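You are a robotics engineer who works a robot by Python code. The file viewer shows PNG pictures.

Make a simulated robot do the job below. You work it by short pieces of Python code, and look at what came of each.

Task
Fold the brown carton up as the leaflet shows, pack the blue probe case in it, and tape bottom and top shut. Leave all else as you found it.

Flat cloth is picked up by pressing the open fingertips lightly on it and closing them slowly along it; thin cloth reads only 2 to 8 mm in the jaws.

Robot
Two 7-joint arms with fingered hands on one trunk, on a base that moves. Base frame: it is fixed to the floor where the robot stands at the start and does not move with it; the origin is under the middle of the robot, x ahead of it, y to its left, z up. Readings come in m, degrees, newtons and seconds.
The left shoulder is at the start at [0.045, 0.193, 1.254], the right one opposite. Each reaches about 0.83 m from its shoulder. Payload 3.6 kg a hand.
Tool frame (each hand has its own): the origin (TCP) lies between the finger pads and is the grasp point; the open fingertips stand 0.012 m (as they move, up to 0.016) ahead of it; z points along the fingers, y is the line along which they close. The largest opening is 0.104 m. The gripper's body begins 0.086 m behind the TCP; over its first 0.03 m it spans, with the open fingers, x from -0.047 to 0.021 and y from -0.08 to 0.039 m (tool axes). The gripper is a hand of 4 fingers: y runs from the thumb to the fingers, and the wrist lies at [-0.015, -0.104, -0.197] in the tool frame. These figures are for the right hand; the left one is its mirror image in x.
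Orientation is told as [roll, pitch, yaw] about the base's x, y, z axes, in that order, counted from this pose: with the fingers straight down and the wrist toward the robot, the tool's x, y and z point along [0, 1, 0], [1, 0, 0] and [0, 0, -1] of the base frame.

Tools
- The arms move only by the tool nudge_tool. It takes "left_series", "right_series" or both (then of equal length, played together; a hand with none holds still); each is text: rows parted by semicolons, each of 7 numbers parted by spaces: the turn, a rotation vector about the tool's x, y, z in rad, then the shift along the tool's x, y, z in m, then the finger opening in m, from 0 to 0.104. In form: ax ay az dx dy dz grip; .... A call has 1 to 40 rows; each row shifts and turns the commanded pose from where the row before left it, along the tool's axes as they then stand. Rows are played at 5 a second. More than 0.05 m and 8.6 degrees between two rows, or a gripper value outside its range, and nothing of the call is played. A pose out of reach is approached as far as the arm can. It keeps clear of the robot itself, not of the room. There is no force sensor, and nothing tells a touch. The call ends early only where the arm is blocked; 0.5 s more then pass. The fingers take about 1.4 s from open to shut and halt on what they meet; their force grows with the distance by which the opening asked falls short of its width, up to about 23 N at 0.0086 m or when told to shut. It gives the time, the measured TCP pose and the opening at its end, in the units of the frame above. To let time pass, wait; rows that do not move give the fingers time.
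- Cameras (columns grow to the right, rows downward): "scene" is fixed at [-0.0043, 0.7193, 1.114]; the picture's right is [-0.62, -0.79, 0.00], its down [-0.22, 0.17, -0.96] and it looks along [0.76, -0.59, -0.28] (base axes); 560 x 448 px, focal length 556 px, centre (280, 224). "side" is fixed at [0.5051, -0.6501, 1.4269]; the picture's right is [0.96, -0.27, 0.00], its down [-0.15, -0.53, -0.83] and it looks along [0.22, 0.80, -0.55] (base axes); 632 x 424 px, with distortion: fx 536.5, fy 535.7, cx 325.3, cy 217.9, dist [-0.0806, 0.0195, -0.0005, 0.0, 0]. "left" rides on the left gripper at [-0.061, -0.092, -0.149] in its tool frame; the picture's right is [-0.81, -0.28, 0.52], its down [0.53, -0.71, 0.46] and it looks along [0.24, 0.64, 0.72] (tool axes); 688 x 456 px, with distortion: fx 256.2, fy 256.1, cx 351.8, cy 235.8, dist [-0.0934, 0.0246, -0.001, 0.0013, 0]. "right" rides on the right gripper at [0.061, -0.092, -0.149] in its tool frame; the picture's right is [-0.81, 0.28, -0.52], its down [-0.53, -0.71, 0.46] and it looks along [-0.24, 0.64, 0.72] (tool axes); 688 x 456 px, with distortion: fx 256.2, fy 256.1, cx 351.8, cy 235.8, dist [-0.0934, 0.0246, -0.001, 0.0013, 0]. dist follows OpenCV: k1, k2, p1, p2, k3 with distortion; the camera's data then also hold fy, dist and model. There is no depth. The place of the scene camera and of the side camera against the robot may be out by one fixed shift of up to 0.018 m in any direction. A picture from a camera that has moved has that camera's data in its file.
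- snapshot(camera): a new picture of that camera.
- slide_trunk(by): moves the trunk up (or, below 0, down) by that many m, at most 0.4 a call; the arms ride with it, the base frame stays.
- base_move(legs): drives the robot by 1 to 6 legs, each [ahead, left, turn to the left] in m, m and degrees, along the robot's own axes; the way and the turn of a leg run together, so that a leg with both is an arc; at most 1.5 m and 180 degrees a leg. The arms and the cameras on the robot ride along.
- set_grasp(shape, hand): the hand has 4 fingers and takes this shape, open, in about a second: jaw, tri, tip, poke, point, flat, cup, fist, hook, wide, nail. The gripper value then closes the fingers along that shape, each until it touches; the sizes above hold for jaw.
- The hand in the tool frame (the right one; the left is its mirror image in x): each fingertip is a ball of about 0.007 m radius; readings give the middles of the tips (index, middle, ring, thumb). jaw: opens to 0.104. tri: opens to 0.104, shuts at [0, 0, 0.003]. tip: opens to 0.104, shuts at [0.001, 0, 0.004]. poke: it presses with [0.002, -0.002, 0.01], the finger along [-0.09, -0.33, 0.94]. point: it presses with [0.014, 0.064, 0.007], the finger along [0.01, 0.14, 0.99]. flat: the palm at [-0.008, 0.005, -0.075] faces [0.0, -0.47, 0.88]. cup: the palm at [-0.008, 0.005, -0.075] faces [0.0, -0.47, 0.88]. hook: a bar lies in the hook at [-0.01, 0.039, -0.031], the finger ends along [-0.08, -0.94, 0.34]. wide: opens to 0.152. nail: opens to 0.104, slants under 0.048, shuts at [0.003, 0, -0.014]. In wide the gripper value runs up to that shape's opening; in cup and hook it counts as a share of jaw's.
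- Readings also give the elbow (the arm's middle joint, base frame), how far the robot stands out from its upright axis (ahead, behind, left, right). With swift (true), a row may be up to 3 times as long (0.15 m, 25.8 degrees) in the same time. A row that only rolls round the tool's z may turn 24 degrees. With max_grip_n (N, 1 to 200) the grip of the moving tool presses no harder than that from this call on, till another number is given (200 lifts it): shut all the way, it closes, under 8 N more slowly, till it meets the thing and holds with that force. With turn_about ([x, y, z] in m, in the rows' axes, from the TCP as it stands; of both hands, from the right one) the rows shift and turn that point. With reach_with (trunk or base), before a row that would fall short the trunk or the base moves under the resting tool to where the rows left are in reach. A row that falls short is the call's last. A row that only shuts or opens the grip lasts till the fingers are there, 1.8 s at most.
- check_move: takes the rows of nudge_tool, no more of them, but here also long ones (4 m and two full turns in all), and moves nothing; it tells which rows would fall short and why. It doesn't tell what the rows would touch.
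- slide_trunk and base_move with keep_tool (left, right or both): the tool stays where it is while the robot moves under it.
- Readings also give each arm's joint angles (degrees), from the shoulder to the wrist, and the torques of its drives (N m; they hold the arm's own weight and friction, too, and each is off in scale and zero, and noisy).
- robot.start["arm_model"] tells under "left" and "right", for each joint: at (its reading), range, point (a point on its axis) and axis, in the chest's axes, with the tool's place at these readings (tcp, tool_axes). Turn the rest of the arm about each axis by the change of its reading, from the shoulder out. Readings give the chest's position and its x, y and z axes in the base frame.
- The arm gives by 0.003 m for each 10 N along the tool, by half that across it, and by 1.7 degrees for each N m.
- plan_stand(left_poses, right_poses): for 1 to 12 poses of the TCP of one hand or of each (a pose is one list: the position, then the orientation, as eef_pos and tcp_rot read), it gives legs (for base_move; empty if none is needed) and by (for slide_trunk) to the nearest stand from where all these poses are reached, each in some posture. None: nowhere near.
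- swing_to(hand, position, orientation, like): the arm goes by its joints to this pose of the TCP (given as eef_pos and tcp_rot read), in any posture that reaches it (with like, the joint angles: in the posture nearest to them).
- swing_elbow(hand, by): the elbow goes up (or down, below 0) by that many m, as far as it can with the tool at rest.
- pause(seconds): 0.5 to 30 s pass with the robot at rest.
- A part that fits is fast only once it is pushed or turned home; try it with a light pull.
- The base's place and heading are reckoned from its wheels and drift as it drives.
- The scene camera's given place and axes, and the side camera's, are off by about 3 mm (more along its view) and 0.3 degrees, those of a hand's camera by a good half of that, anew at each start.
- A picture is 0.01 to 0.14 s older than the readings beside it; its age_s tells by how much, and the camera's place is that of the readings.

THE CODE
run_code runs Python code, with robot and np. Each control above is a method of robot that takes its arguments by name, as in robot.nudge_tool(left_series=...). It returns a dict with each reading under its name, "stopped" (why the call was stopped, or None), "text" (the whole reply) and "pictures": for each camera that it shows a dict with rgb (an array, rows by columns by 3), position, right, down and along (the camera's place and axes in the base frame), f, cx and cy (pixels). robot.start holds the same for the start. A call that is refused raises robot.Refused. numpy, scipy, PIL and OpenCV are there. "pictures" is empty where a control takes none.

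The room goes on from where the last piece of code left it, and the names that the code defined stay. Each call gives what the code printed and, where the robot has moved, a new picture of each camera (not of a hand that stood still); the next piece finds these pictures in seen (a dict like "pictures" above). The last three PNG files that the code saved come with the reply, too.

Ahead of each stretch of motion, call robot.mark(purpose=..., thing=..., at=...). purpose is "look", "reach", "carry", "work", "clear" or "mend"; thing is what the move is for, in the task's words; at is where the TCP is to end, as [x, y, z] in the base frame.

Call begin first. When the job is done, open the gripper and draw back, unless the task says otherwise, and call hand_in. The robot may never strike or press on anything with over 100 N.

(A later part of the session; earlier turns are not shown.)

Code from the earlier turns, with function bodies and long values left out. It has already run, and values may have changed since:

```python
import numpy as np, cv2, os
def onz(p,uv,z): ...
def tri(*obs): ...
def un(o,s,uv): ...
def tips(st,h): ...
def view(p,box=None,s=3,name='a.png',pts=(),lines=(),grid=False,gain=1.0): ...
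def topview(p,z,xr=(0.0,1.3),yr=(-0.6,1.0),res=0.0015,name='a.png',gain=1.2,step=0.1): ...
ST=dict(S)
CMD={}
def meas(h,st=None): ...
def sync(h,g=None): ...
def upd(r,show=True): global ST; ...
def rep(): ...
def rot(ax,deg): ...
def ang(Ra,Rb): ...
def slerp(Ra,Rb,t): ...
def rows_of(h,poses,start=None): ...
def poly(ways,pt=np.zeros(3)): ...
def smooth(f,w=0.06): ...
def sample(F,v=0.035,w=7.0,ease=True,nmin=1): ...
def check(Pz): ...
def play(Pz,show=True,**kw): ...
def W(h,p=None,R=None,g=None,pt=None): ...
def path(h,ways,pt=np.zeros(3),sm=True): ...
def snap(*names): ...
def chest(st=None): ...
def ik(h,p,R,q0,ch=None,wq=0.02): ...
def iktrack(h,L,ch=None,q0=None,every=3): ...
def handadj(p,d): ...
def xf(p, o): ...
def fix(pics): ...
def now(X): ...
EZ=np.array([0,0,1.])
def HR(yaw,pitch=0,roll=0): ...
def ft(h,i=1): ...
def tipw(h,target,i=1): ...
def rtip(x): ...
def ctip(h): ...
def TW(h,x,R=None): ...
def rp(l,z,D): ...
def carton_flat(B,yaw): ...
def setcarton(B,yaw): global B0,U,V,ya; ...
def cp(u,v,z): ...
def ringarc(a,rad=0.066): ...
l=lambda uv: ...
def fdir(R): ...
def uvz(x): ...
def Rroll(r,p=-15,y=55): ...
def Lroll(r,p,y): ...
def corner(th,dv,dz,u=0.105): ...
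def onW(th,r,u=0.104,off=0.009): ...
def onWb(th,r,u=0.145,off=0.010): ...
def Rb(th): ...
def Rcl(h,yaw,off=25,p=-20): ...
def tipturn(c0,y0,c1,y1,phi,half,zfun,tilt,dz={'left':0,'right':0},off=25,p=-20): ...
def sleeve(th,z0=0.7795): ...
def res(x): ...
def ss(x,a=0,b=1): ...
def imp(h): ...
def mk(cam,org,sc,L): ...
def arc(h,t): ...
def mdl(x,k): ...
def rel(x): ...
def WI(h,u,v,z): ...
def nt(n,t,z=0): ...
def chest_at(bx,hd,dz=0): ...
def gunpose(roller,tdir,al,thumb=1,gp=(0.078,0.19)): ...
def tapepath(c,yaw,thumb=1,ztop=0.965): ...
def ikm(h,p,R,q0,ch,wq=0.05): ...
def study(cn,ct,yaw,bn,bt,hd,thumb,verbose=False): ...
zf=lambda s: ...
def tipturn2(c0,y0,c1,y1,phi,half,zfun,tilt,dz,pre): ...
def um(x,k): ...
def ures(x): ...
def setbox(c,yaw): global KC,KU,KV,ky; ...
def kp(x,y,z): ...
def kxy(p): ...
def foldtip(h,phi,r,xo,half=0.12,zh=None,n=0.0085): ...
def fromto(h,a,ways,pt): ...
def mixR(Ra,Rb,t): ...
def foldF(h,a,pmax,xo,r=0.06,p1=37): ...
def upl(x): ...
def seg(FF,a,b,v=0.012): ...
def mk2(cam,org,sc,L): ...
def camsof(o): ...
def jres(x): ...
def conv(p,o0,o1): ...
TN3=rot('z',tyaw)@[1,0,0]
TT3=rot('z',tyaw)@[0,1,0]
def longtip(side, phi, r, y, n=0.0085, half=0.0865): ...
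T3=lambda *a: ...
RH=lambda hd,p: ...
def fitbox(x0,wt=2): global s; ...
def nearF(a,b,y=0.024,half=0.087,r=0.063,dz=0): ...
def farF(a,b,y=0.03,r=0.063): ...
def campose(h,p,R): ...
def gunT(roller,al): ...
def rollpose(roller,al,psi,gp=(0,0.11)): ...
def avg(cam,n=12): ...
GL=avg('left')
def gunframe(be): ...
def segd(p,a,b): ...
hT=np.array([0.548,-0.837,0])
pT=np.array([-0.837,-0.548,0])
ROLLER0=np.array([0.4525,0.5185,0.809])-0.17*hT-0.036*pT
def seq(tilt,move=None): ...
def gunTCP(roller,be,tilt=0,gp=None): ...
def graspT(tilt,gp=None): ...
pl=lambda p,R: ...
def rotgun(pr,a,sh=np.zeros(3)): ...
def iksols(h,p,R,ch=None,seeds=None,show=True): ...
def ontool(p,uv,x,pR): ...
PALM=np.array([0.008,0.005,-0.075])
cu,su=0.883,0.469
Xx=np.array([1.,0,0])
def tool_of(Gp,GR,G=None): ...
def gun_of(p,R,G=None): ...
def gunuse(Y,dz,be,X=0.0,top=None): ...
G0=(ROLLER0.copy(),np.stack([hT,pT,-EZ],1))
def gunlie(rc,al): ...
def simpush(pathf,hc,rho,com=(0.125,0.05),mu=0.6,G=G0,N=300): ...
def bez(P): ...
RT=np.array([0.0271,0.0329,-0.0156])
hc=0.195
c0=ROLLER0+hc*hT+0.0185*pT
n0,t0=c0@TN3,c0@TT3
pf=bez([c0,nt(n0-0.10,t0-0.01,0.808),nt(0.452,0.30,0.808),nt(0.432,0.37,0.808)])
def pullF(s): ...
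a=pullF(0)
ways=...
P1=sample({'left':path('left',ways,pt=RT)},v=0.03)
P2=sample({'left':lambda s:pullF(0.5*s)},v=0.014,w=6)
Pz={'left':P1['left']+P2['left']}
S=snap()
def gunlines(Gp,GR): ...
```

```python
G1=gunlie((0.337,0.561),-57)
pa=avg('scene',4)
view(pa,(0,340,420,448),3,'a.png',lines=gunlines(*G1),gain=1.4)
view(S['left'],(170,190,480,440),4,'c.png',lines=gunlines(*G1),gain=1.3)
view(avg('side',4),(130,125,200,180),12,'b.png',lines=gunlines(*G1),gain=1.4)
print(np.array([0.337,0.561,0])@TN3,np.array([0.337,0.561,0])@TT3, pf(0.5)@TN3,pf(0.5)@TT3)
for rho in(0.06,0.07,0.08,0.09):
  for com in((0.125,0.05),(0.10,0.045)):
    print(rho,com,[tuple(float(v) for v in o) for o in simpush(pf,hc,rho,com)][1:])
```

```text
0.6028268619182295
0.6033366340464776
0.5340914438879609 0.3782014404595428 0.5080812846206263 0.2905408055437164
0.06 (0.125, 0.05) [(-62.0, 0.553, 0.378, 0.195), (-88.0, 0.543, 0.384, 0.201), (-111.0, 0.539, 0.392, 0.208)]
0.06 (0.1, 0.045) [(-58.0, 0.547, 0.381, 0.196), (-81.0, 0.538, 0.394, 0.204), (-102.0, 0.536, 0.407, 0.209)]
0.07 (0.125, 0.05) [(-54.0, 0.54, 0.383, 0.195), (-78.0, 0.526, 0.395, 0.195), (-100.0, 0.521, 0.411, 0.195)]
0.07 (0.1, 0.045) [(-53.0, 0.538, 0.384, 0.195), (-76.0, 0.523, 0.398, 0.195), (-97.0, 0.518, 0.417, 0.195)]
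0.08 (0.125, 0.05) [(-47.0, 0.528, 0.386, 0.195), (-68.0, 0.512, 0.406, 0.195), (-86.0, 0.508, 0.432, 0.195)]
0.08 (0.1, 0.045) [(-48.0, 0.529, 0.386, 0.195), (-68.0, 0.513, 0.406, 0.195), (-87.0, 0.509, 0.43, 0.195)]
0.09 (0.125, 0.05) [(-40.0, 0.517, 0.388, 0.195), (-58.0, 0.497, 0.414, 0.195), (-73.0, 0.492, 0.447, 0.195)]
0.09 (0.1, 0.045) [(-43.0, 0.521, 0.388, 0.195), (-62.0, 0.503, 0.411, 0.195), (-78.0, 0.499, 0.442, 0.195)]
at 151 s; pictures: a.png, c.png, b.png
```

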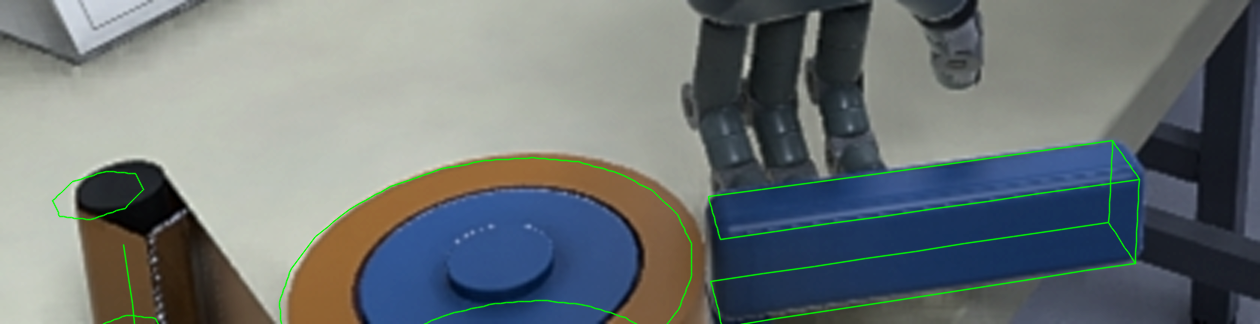

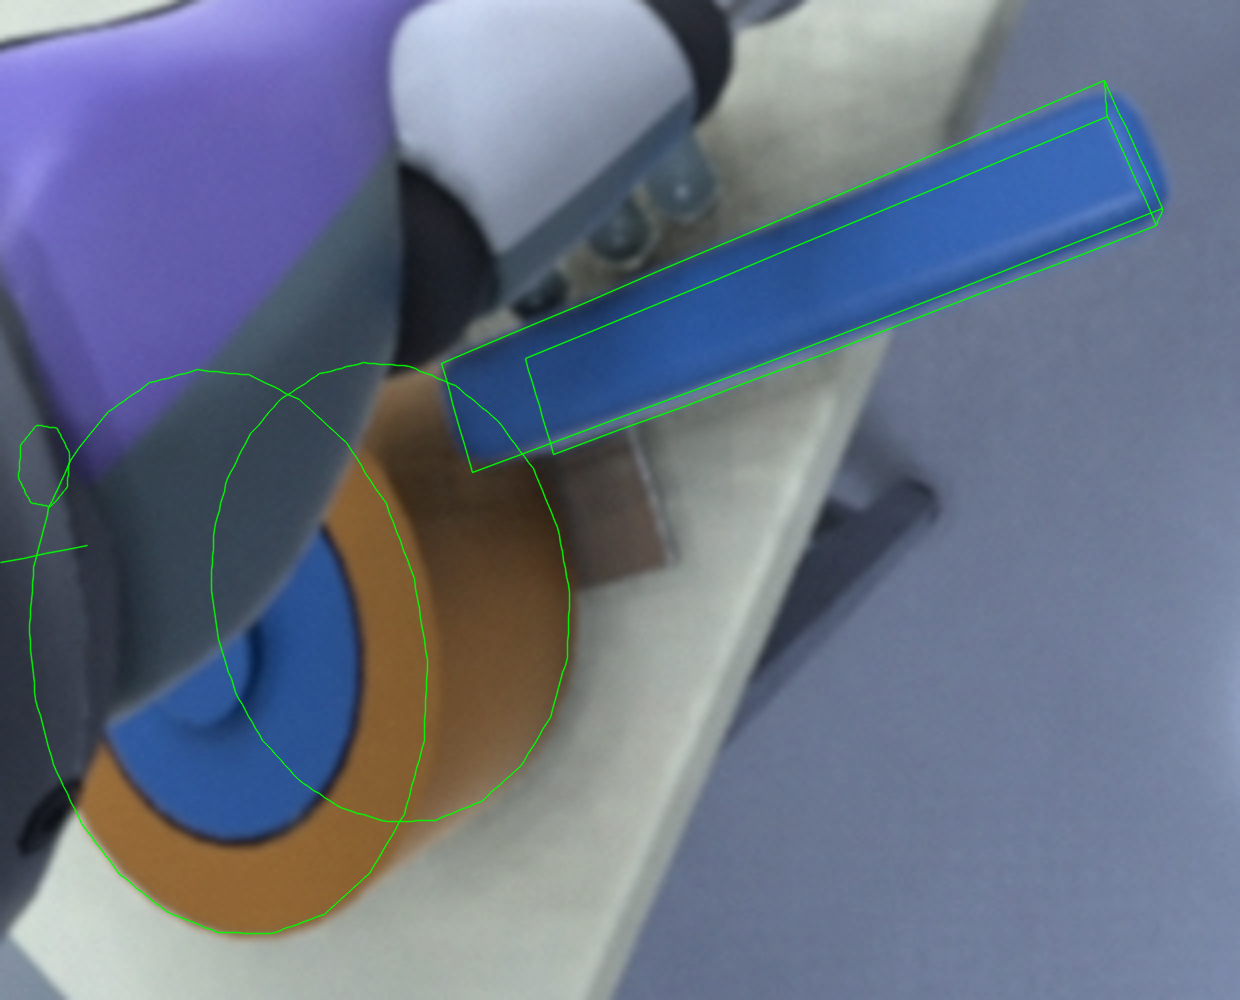

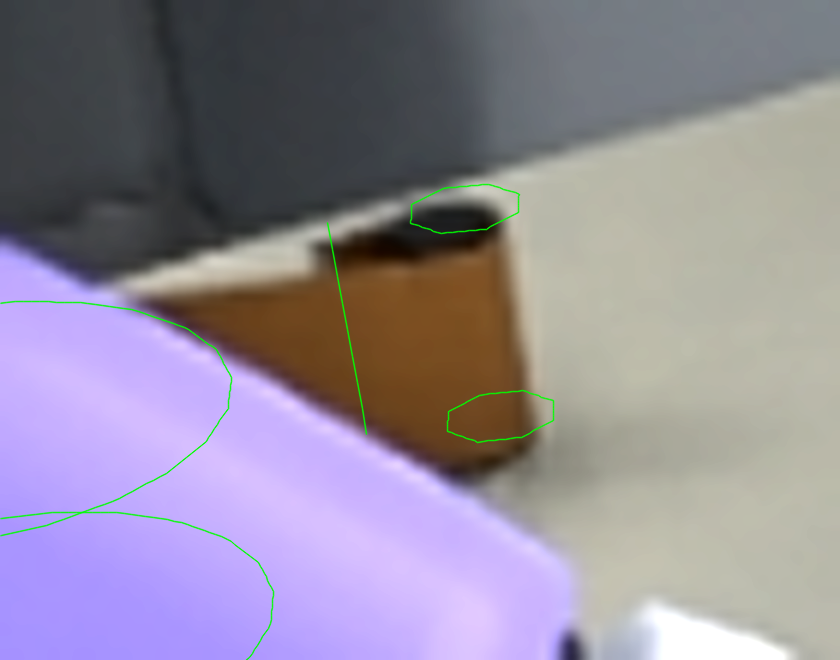

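```python
ps=avg('side',4)
toG=lambda X,G:G[1].T@(X-G[0])
X,e=tri((pa,un((0,340),3,(120,185))),(ps,un((130,125),12,(452,224))));print('roller top',np.round(toG(X,G1),4),e,np.round(X,4))
for z in(0.834,0.836):
  for nm,uv in[('roller',(120,185)),('bladeA',(152,238)),('bladeB',(188,210)),('tabend',(140,238)),('hub',(500,250))]:
    print(z,nm,np.round(toG(onz(pa,un((0,340),3,uv),z),G1),4))
view(pa,(10,380,110,448),12,'a.png',gain=1.8)
view(ps,(140,135,185,170),20,'b.png',gain=1.8)
```

```text
0.6033492680213832
roller top [ 0.0065 -0.0006 -0.0256] [array([0.8, 1. ]), array([ 0.2, -0.4])] [0.4344 0.6284 0.8346]
0.834 roller [ 0.0053 -0.0034 -0.025 ]
0.834 bladeA [ 0.0181  0.0251 -0.025 ]
0.834 bladeB [ 0.0259  0.0138 -0.025 ]
0.834 tabend [ 0.015   0.0243 -0.025 ]
0.834 hub [ 0.1099  0.0523 -0.025 ]
0.836 roller [ 0.0061 -0.0001 -0.027 ]
0.836 bladeA [ 0.0188  0.0281 -0.027 ]
0.836 bladeB [ 0.0265  0.017  -0.027 ]
0.836 tabend [ 0.0157  0.0274 -0.027 ]
0.836 hub [ 0.11    0.0552 -0.027 ]
at 151 s; pictures: a.png, b.png
```

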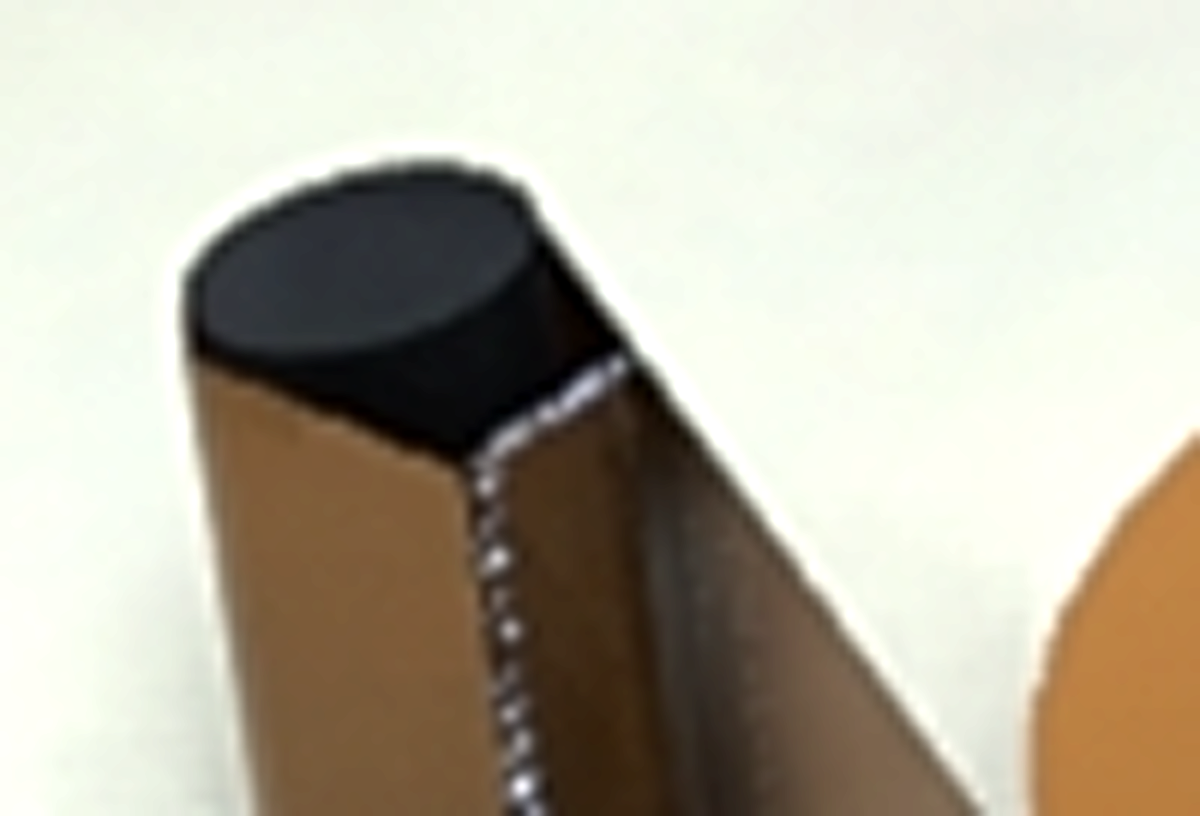

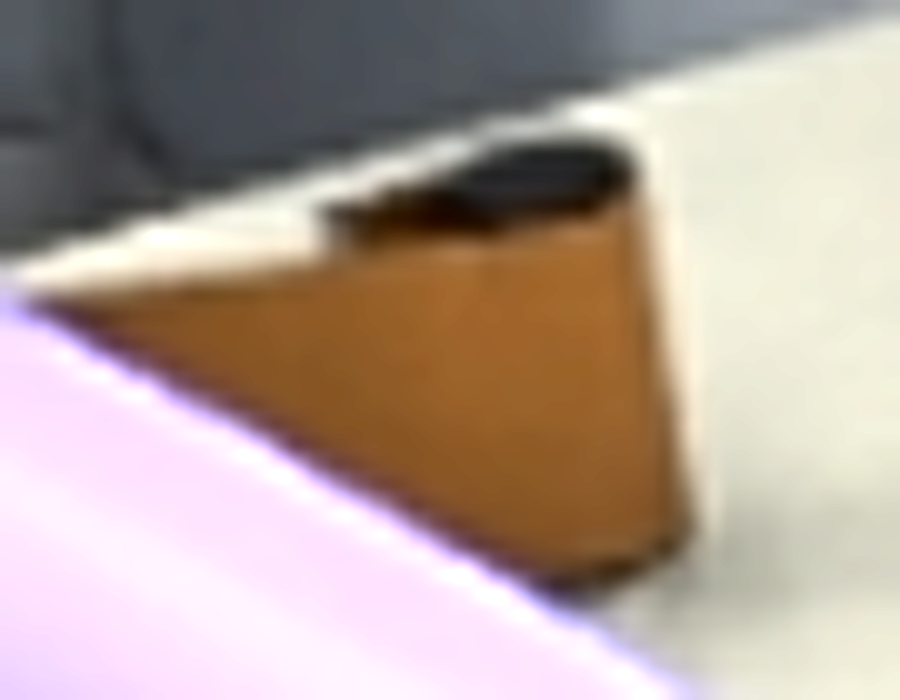

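```python
def pullF2(s):
    p,R,g=pullF(s);return (p+TN3*0.006*(2*s-1),R,g)
Pz=sample({'left':lambda s:pullF2(0.5+0.5*s)},v=0.014,w=6)
robot.mark(purpose='work',thing='tape gun (turn its handle out over the table edge)',at=Pz['left'][-1][0].round(3).tolist())
r=play(Pz)
S=snap()
# shift gun frame origin to the re-measured roller centre
ROLLER0=ROLLER0+0.006*hT;G0=(ROLLER0.copy(),np.stack([hT,pT,-EZ],1))
def gunlines(Gp,GR):
    f=lambda h,p,z: Gp+GR@np.array([h,p,z])
    an=np.linspace(0,2*np.pi,25)
    L=[[f(0.101+0.053*np.cos(a),0.061+0.053*np.sin(a),z) for a in an] for z in(-0.025,0.024)]
    L+=[[f(0.0115*np.cos(a),0.0115*np.sin(a),z) for a in an[::2]] for z in(-0.026,0.025)]
    for z in(-0.0145,0.0145): L.append([f(0.164,0.0255,z),f(0.291,0.0255,z),f(0.291,0.0465,z),f(0.164,0.0465,z),f(0.164,0.0255,z)])
    L+=[[f(0.291,p,-0.0145),f(0.291,p,0.0145)] for p in(0.0255,0.0465)]
    L.append([f(0.012,0.026,-0.025),f(0.012,0.026,0.025)])
    return L
topview(S['left'],0.8235,(0.1,0.45),(0.4,0.7),0.0004,'a.png',step=0.02)
view(S['left'],None,2,'c.png')
```

```text
t 154.5
left [0.2121 0.5337 0.8187] [ -0.2  40.1 -62.3] err mm [0.3 0.5 1.5] deg [ 0.   0.2 -0.2] gap 0.0399 q [59.3, 74.5, -68.5, 69.2, 84.3, -60.2, -102.2]
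right [0.6857 0.0222 0.9224] [ -0.9 -16.3 146. ] err mm [-2.3  3.8  8.1] deg [ 2.   1.4 -0.3] gap 0.0962 q [61.9, 29.5, -38.3, 74.7, -81.3, 92.4, 96.7]
at 155 s; pictures: scene, right, left, side, a.png, c.png
```

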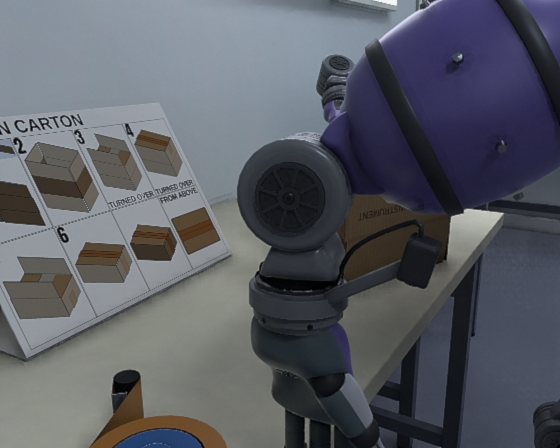

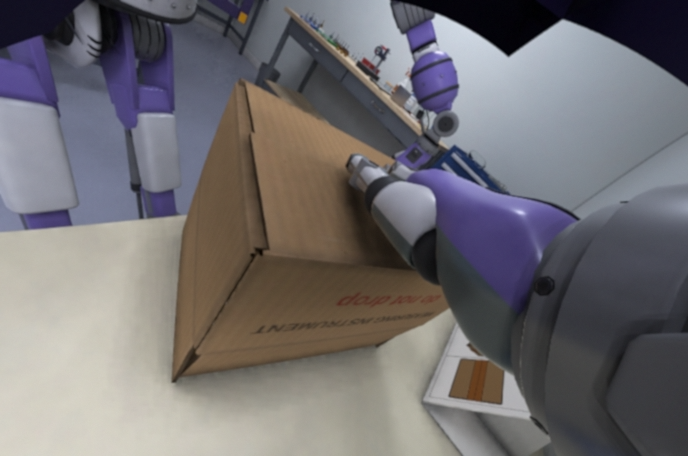

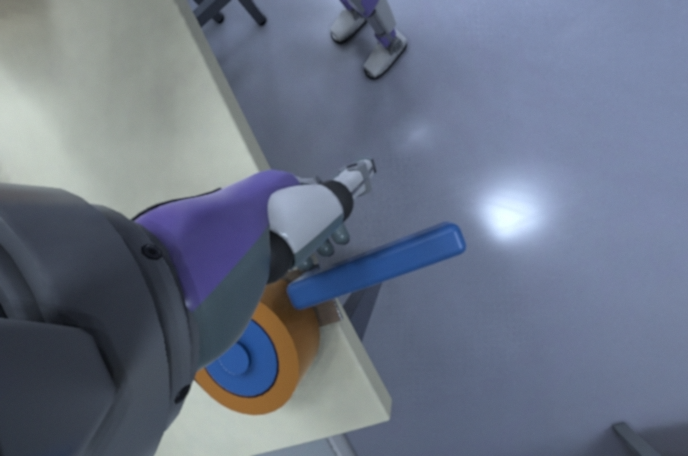

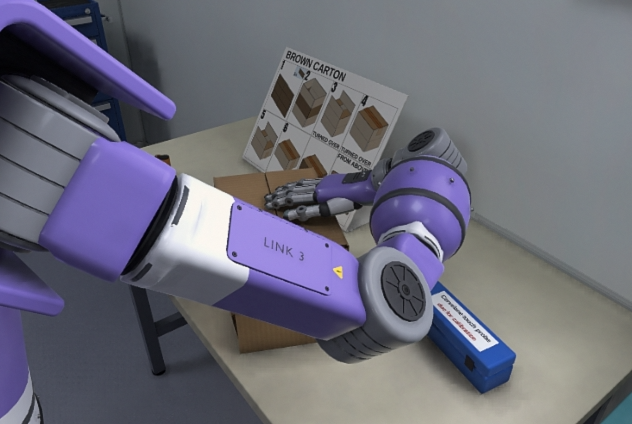

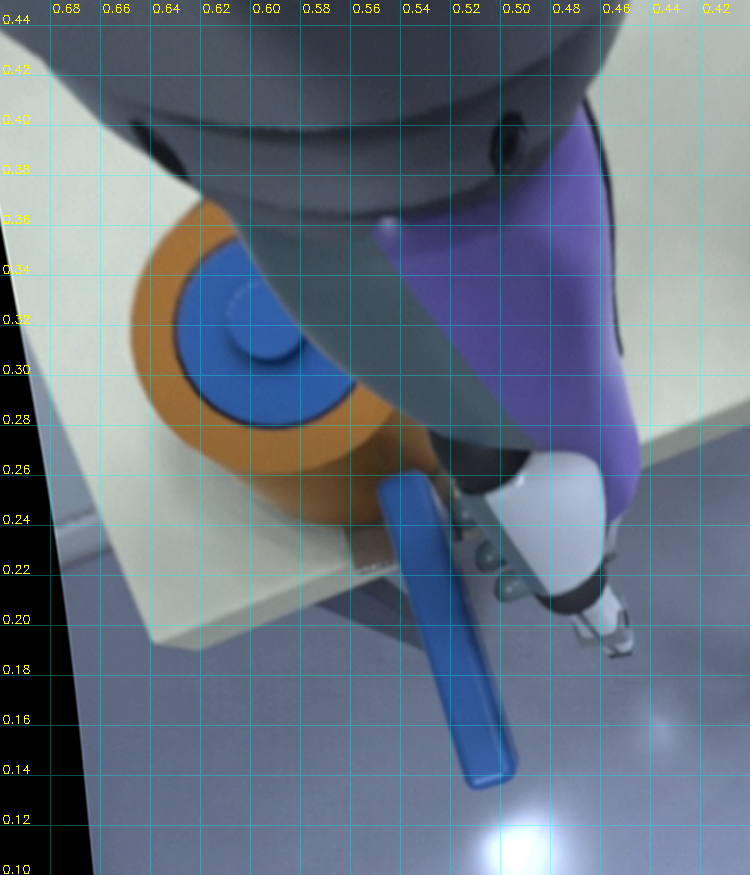

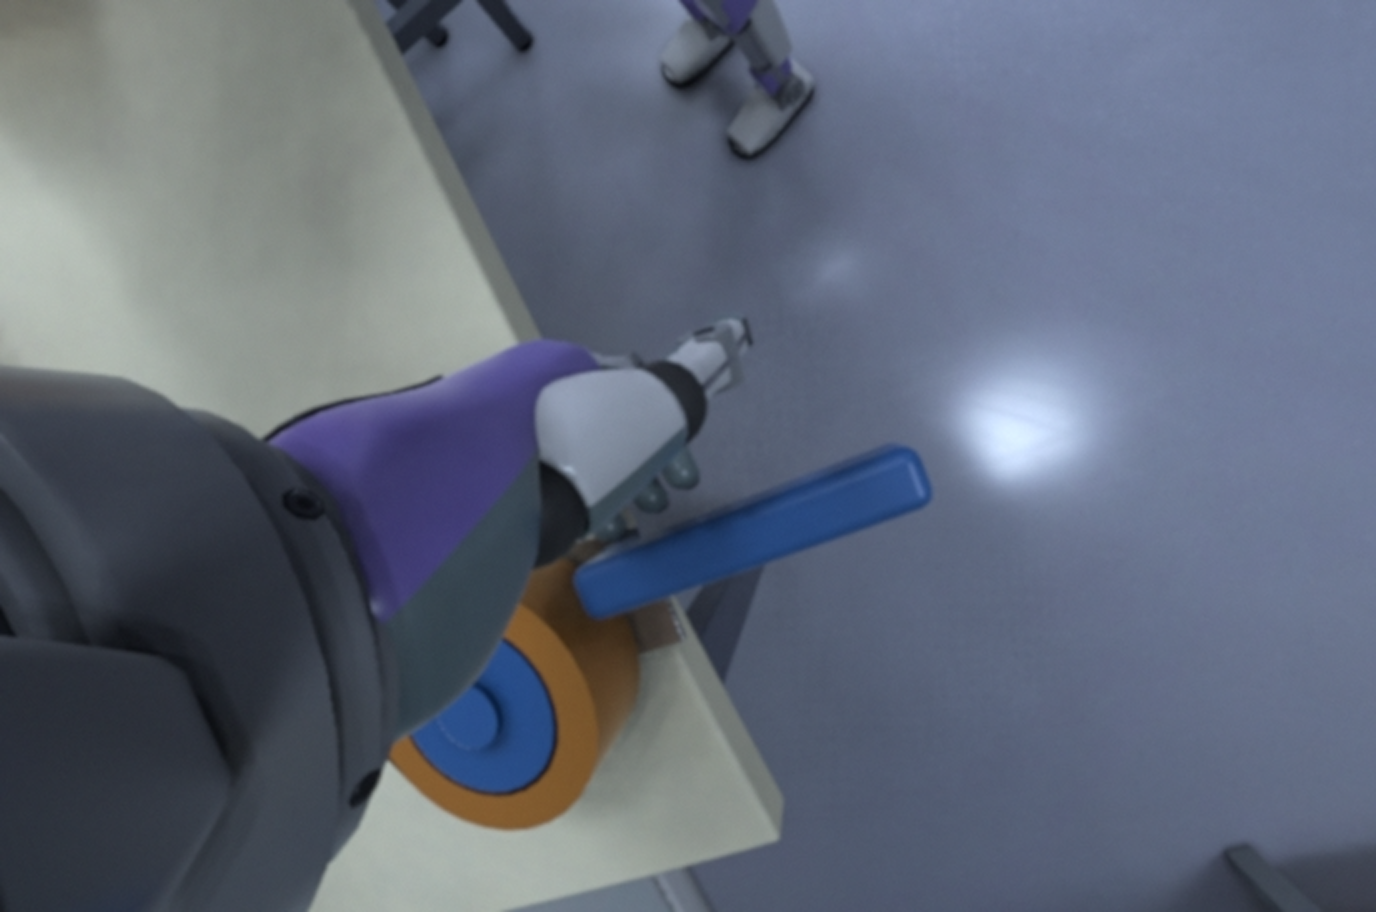

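```python
hdir=np.array([0.137-0.26,0.503-0.538,0]);hdir/=np.linalg.norm(hdir);pdir=np.array([hdir[1],-hdir[0],0])
o=np.array([0.137,0.503,0.809])-0.291*hdir-0.036*pdir
G2=(o,np.stack([hdir,pdir,-EZ],1))
pa=avg('scene',3)
view(pa,(60,300,420,448),3,'a.png',lines=gunlines(*G2),gain=1.4)
view(S['left'],(170,190,480,440),4,'c.png',lines=gunlines(*G2)+[[nt(0.435,0.3,0.7795),nt(0.435,0.5,0.7795)]],gain=1.3)
print('table edge at h=',(0.435-(o+0.03*pdir)@TN3)/(hdir@TN3))
print('tips in gun frame',np.round([toG(x,G2) for x in tips(ST,'left')],4))
```

```text
0.5377572173851066
table edge at h= 0.18181596834541858
tips in gun frame [[ 0.21    0.0084 -0.    ]
 [ 0.1933  0.0127  0.0062]
 [ 0.1759  0.0182 -0.0025]
 [ 0.2457 -0.0275 -0.0108]]
at 155 s; pictures: a.png, c.png
```

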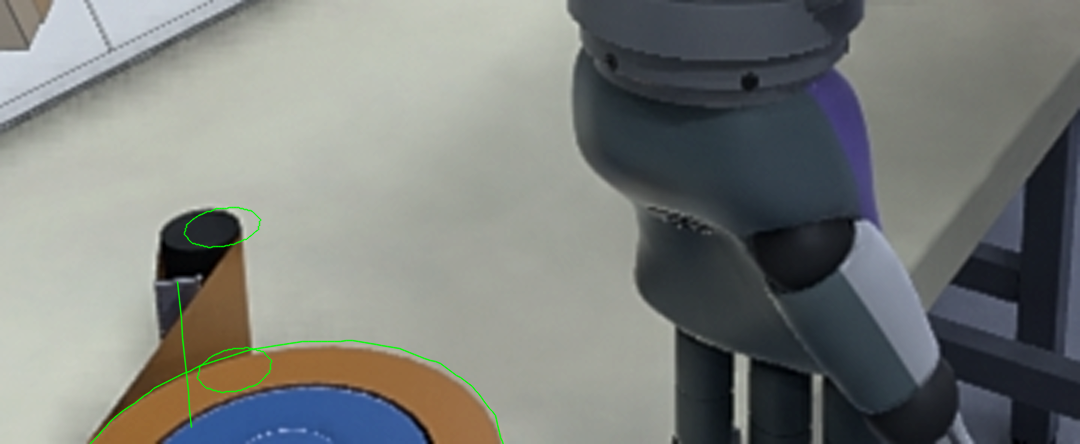

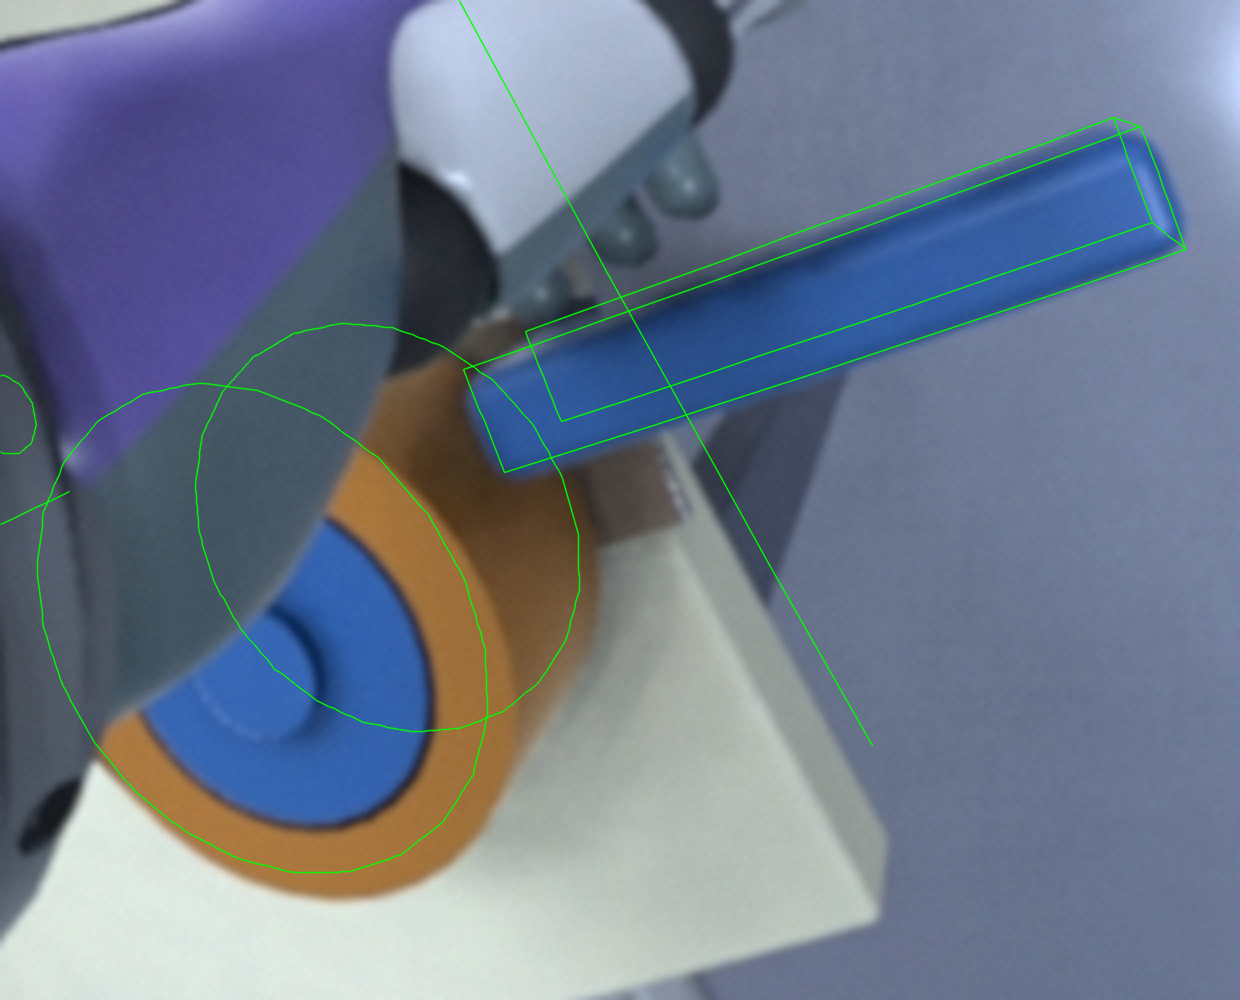

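```python
rt=onz(pa,un((60,300),3,(201,230)),0.835);rt[2]=0.809
tail=np.array([0.137,0.503,0.809])+0.0015*pdir
d=tail-rt;an=np.arctan2(d[1],d[0])+np.arctan2(0.036,0.291)
hdir=np.array([np.cos(an),np.sin(an),0]);pdir=np.array([hdir[1],-hdir[0],0]);print(np.degrees(an),np.linalg.norm(d),np.hypot(0.291,0.036))
G2=(tail-0.291*hdir-0.036*pdir,np.stack([hdir,pdir,-EZ],1))
nrm=np.hypot(cu,su);Uu=np.array([0,cu,su])/nrm;Ww=np.array([0,-su,cu])/nrm
HG=0.230
def grip(u=0.006,w=0.0,hg=None): return (PALM*[0,1,1]+Uu*u+Ww*(0.0105+w)+Xx*(hg or HG)-Ww*0.036, np.stack([-Xx,Ww,Uu],1))
GinT=grip()
pw=lambda u,w,hg=None:(*tool_of(*G2,G=grip(u,w,hg)),0.104)
ways=[pw(0.045,0.058,0.222),pw(0.018,0.056),pw(0.008,0.035),pw(0.006,0.008)]
Pz=sample({'left':path('left',ways,pt=RT)},v=0.016,w=6)
for p,R,g in Pz['left']: print(np.round([toG(p+R@np.array(x),G2) for x in ST['left_fingertips']],3)[[2,1,3]].tolist())
r=check(Pz)
```

```text
-163.317137030461 0.2963008042771958 0.293218348675522
[[0.178, 0.014, -0.0], [0.196, 0.009, 0.008], [0.25, -0.03, -0.007]]
[[0.182, 0.012, 0.001], [0.2, 0.009, 0.01], [0.255, -0.029, -0.003]]
[[0.186, 0.011, 0.002], [0.204, 0.009, 0.011], [0.261, -0.027, 0.001]]
[[0.19, 0.009, 0.004], [0.209, 0.009, 0.013], [0.267, -0.025, 0.006]]
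[[0.196, 0.009, 0.014], [0.215, 0.01, 0.022], [0.274, -0.023, 0.017]]
[[0.2, 0.011, 0.028], [0.219, 0.012, 0.037], [0.278, -0.021, 0.032]]
[[0.202, 0.021, 0.037], [0.22, 0.023, 0.046], [0.28, -0.01, 0.041]]
[[0.202, 0.036, 0.042], [0.22, 0.037, 0.051], [0.28, 0.004, 0.046]]
[[0.202, 0.05, 0.043], [0.22, 0.052, 0.052], [0.28, 0.019, 0.047]]
[[0.202, 0.058, 0.044], [0.22, 0.059, 0.053], [0.28, 0.027, 0.048]]
10 rows; check: every row is in reach
left fingertips at the last pose, as now bent (base frame): [[0.181, 0.539, 0.764], [0.197, 0.548, 0.757], [0.215, 0.551, 0.765], [0.149, 0.499, 0.762]]
at 155 s; pictures: scene, side
```

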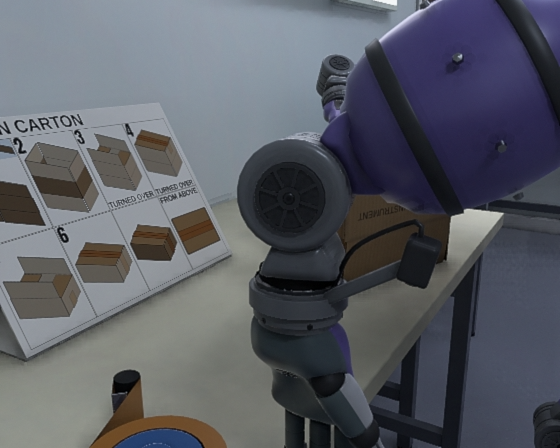

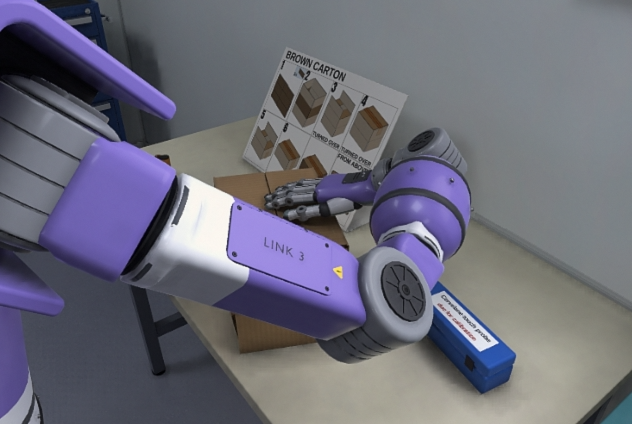

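```python
robot.mark(purpose='reach',thing='tape gun handle',at=Pz['left'][-1][0].round(3).tolist())
r=play(Pz)
S=snap()
view(S['left'],(170,100,520,440),3,'c.png',lines=gunlines(*G2),gain=1.3)
view(S['scene'],(60,200,480,448),3,'a.png',lines=gunlines(*G2),gain=1.4)
print(ST['left_fingertips'],ST['left_joint torques'])
```

```text
t 157.1
left [0.1804 0.57   0.7857] [  0.   62.  -73.5] err mm [-0.2  0.1  1.5] deg [-0.  -0.  -0.2] gap 0.0399 q [52.5, 73.3, -74.3, 72.7, 52.5, -45.1, -86.1]
right [0.6848 0.0228 0.9229] [ -0.8 -16.3 146. ] err mm [-3.2  4.4  8.6] deg [ 1.9  1.5 -0.3] gap 0.0962 q [61.9, 29.4, -38.4, 74.6, -81.4, 92.4, 96.7]
[[-0.0072, 0.0337, -0.0157], [0.01, 0.0371, -0.0105], [0.0282, 0.0301, -0.016], [-0.0486, 0.0477, -0.0411]] [6.82, 12.84, 5.55, -0.42, -0.29, 0.08, 0.02]
at 157 s; pictures: scene, left, side, c.png, a.png
```

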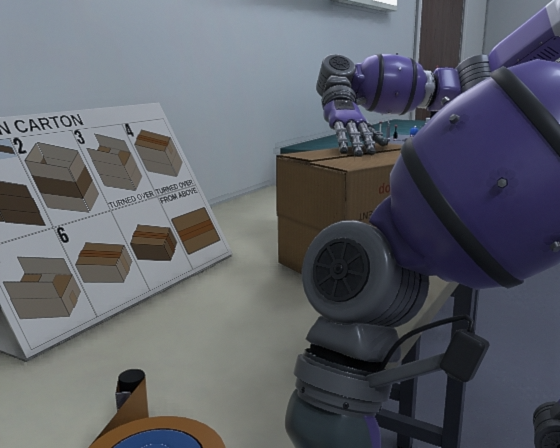

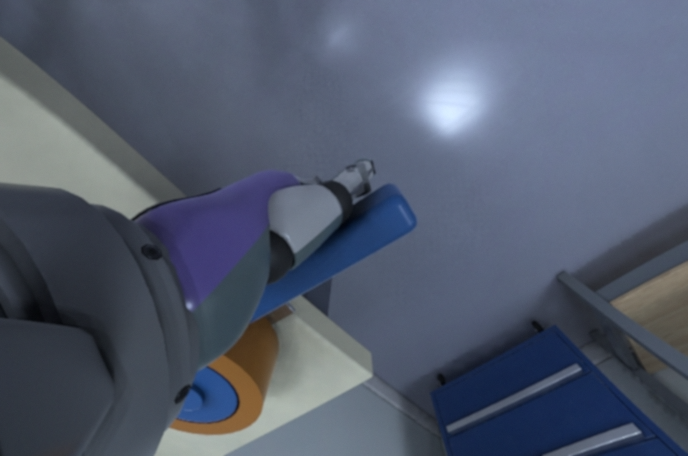

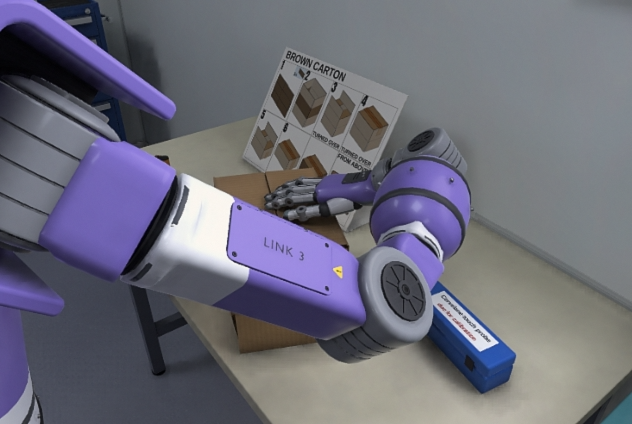

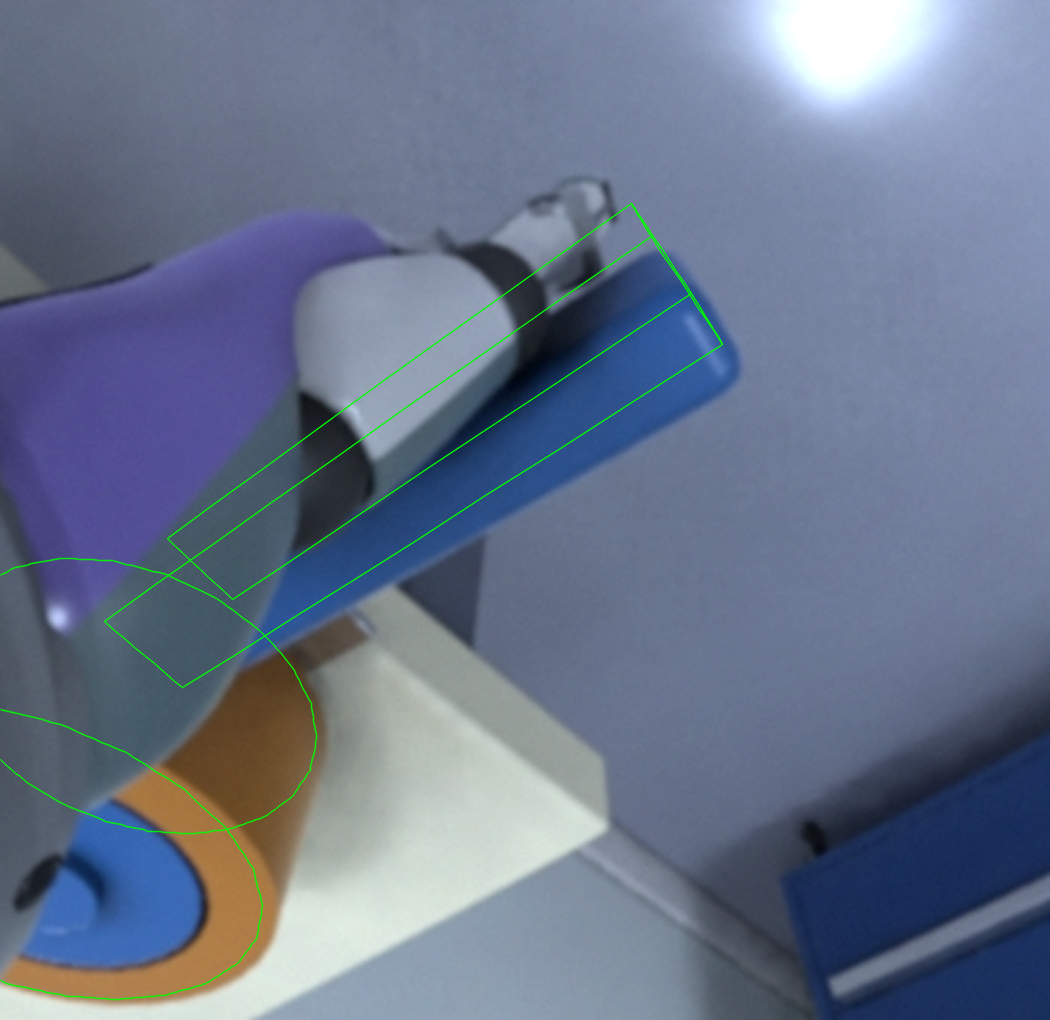

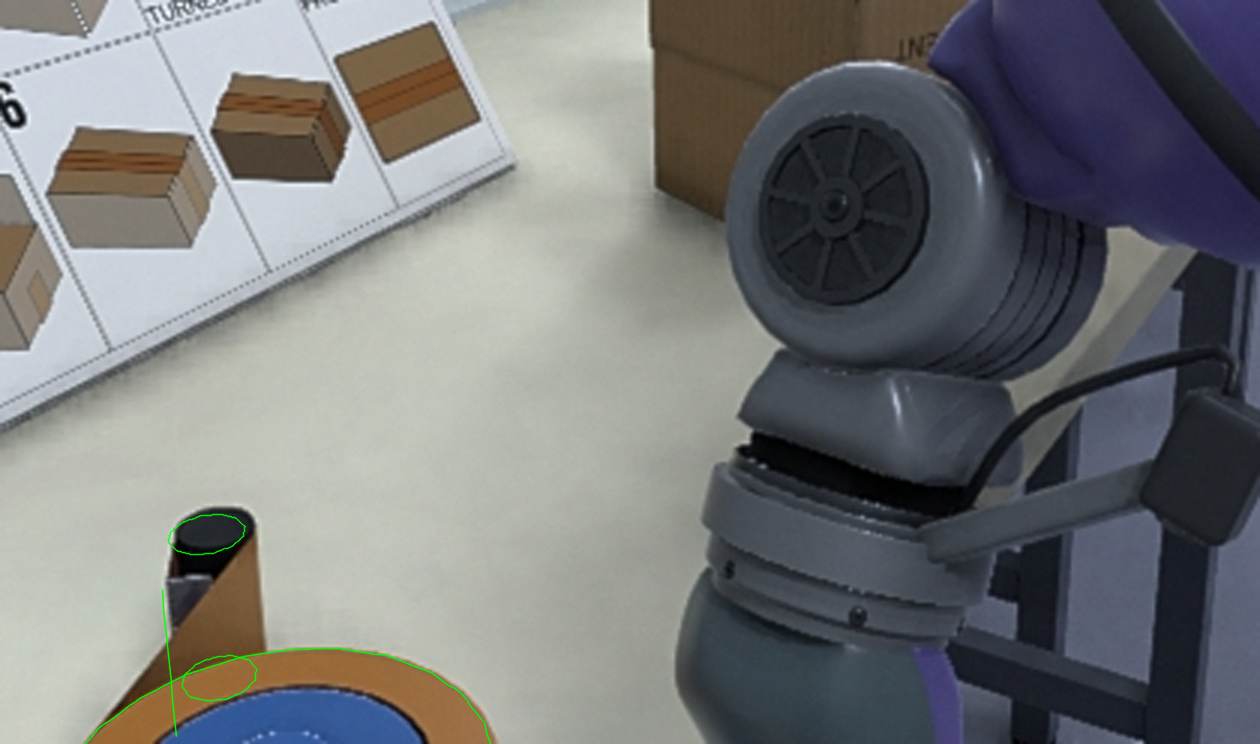

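```python
robot.mark(purpose='reach',thing='tape gun handle (grip)',at=CMD['left'][0].round(3).tolist())
p,R,g=CMD['left']
r=play({'left':[(p,R,gg) for gg in(0.085,0.065,0.045,0.025,0.0)]},max_grip_n=200)
S=snap()
def uw(x): x=np.array(x);return np.round([x[0],(x-PALM)@Uu,(x-PALM)@Ww],4)
print([uw(x).tolist() for x in ST['left_fingertips']],ST['left_joint torques'])
view(S['left'],(170,100,520,440),3,'c.png',lines=gunlines(*G2),gain=1.3)
view(S['scene'],(60,200,480,448),3,'a.png',lines=gunlines(*G2),gain=1.4)
```

```text
t 159.4
left [0.1801 0.5707 0.7857] [ -0.4  62.2 -73.6] err mm [-0.5  0.8  1.5] deg [0.1 0.2 0.1] gap 0.0164 q [52.6, 73.1, -74.3, 72.4, 52.3, -45.3, -85.8]
right [0.6851 0.0228 0.9226] [ -0.8 -16.3 146.1] err mm [-2.9  4.4  8.3] deg [ 1.9  1.5 -0.2] gap 0.0 q [61.9, 29.4, -38.3, 74.6, -81.3, 92.5, 96.6]
[[-0.0069, 0.0214, 0.0301], [0.01, 0.022, 0.0348], [0.0274, 0.0209, 0.0343], [-0.0481, 0.053, 0.0089]] [7.37, 12.17, 5.9, -0.44, -0.4, 0.04, 0.0]
at 159 s; pictures: scene, right, left, side, c.png, a.png
```

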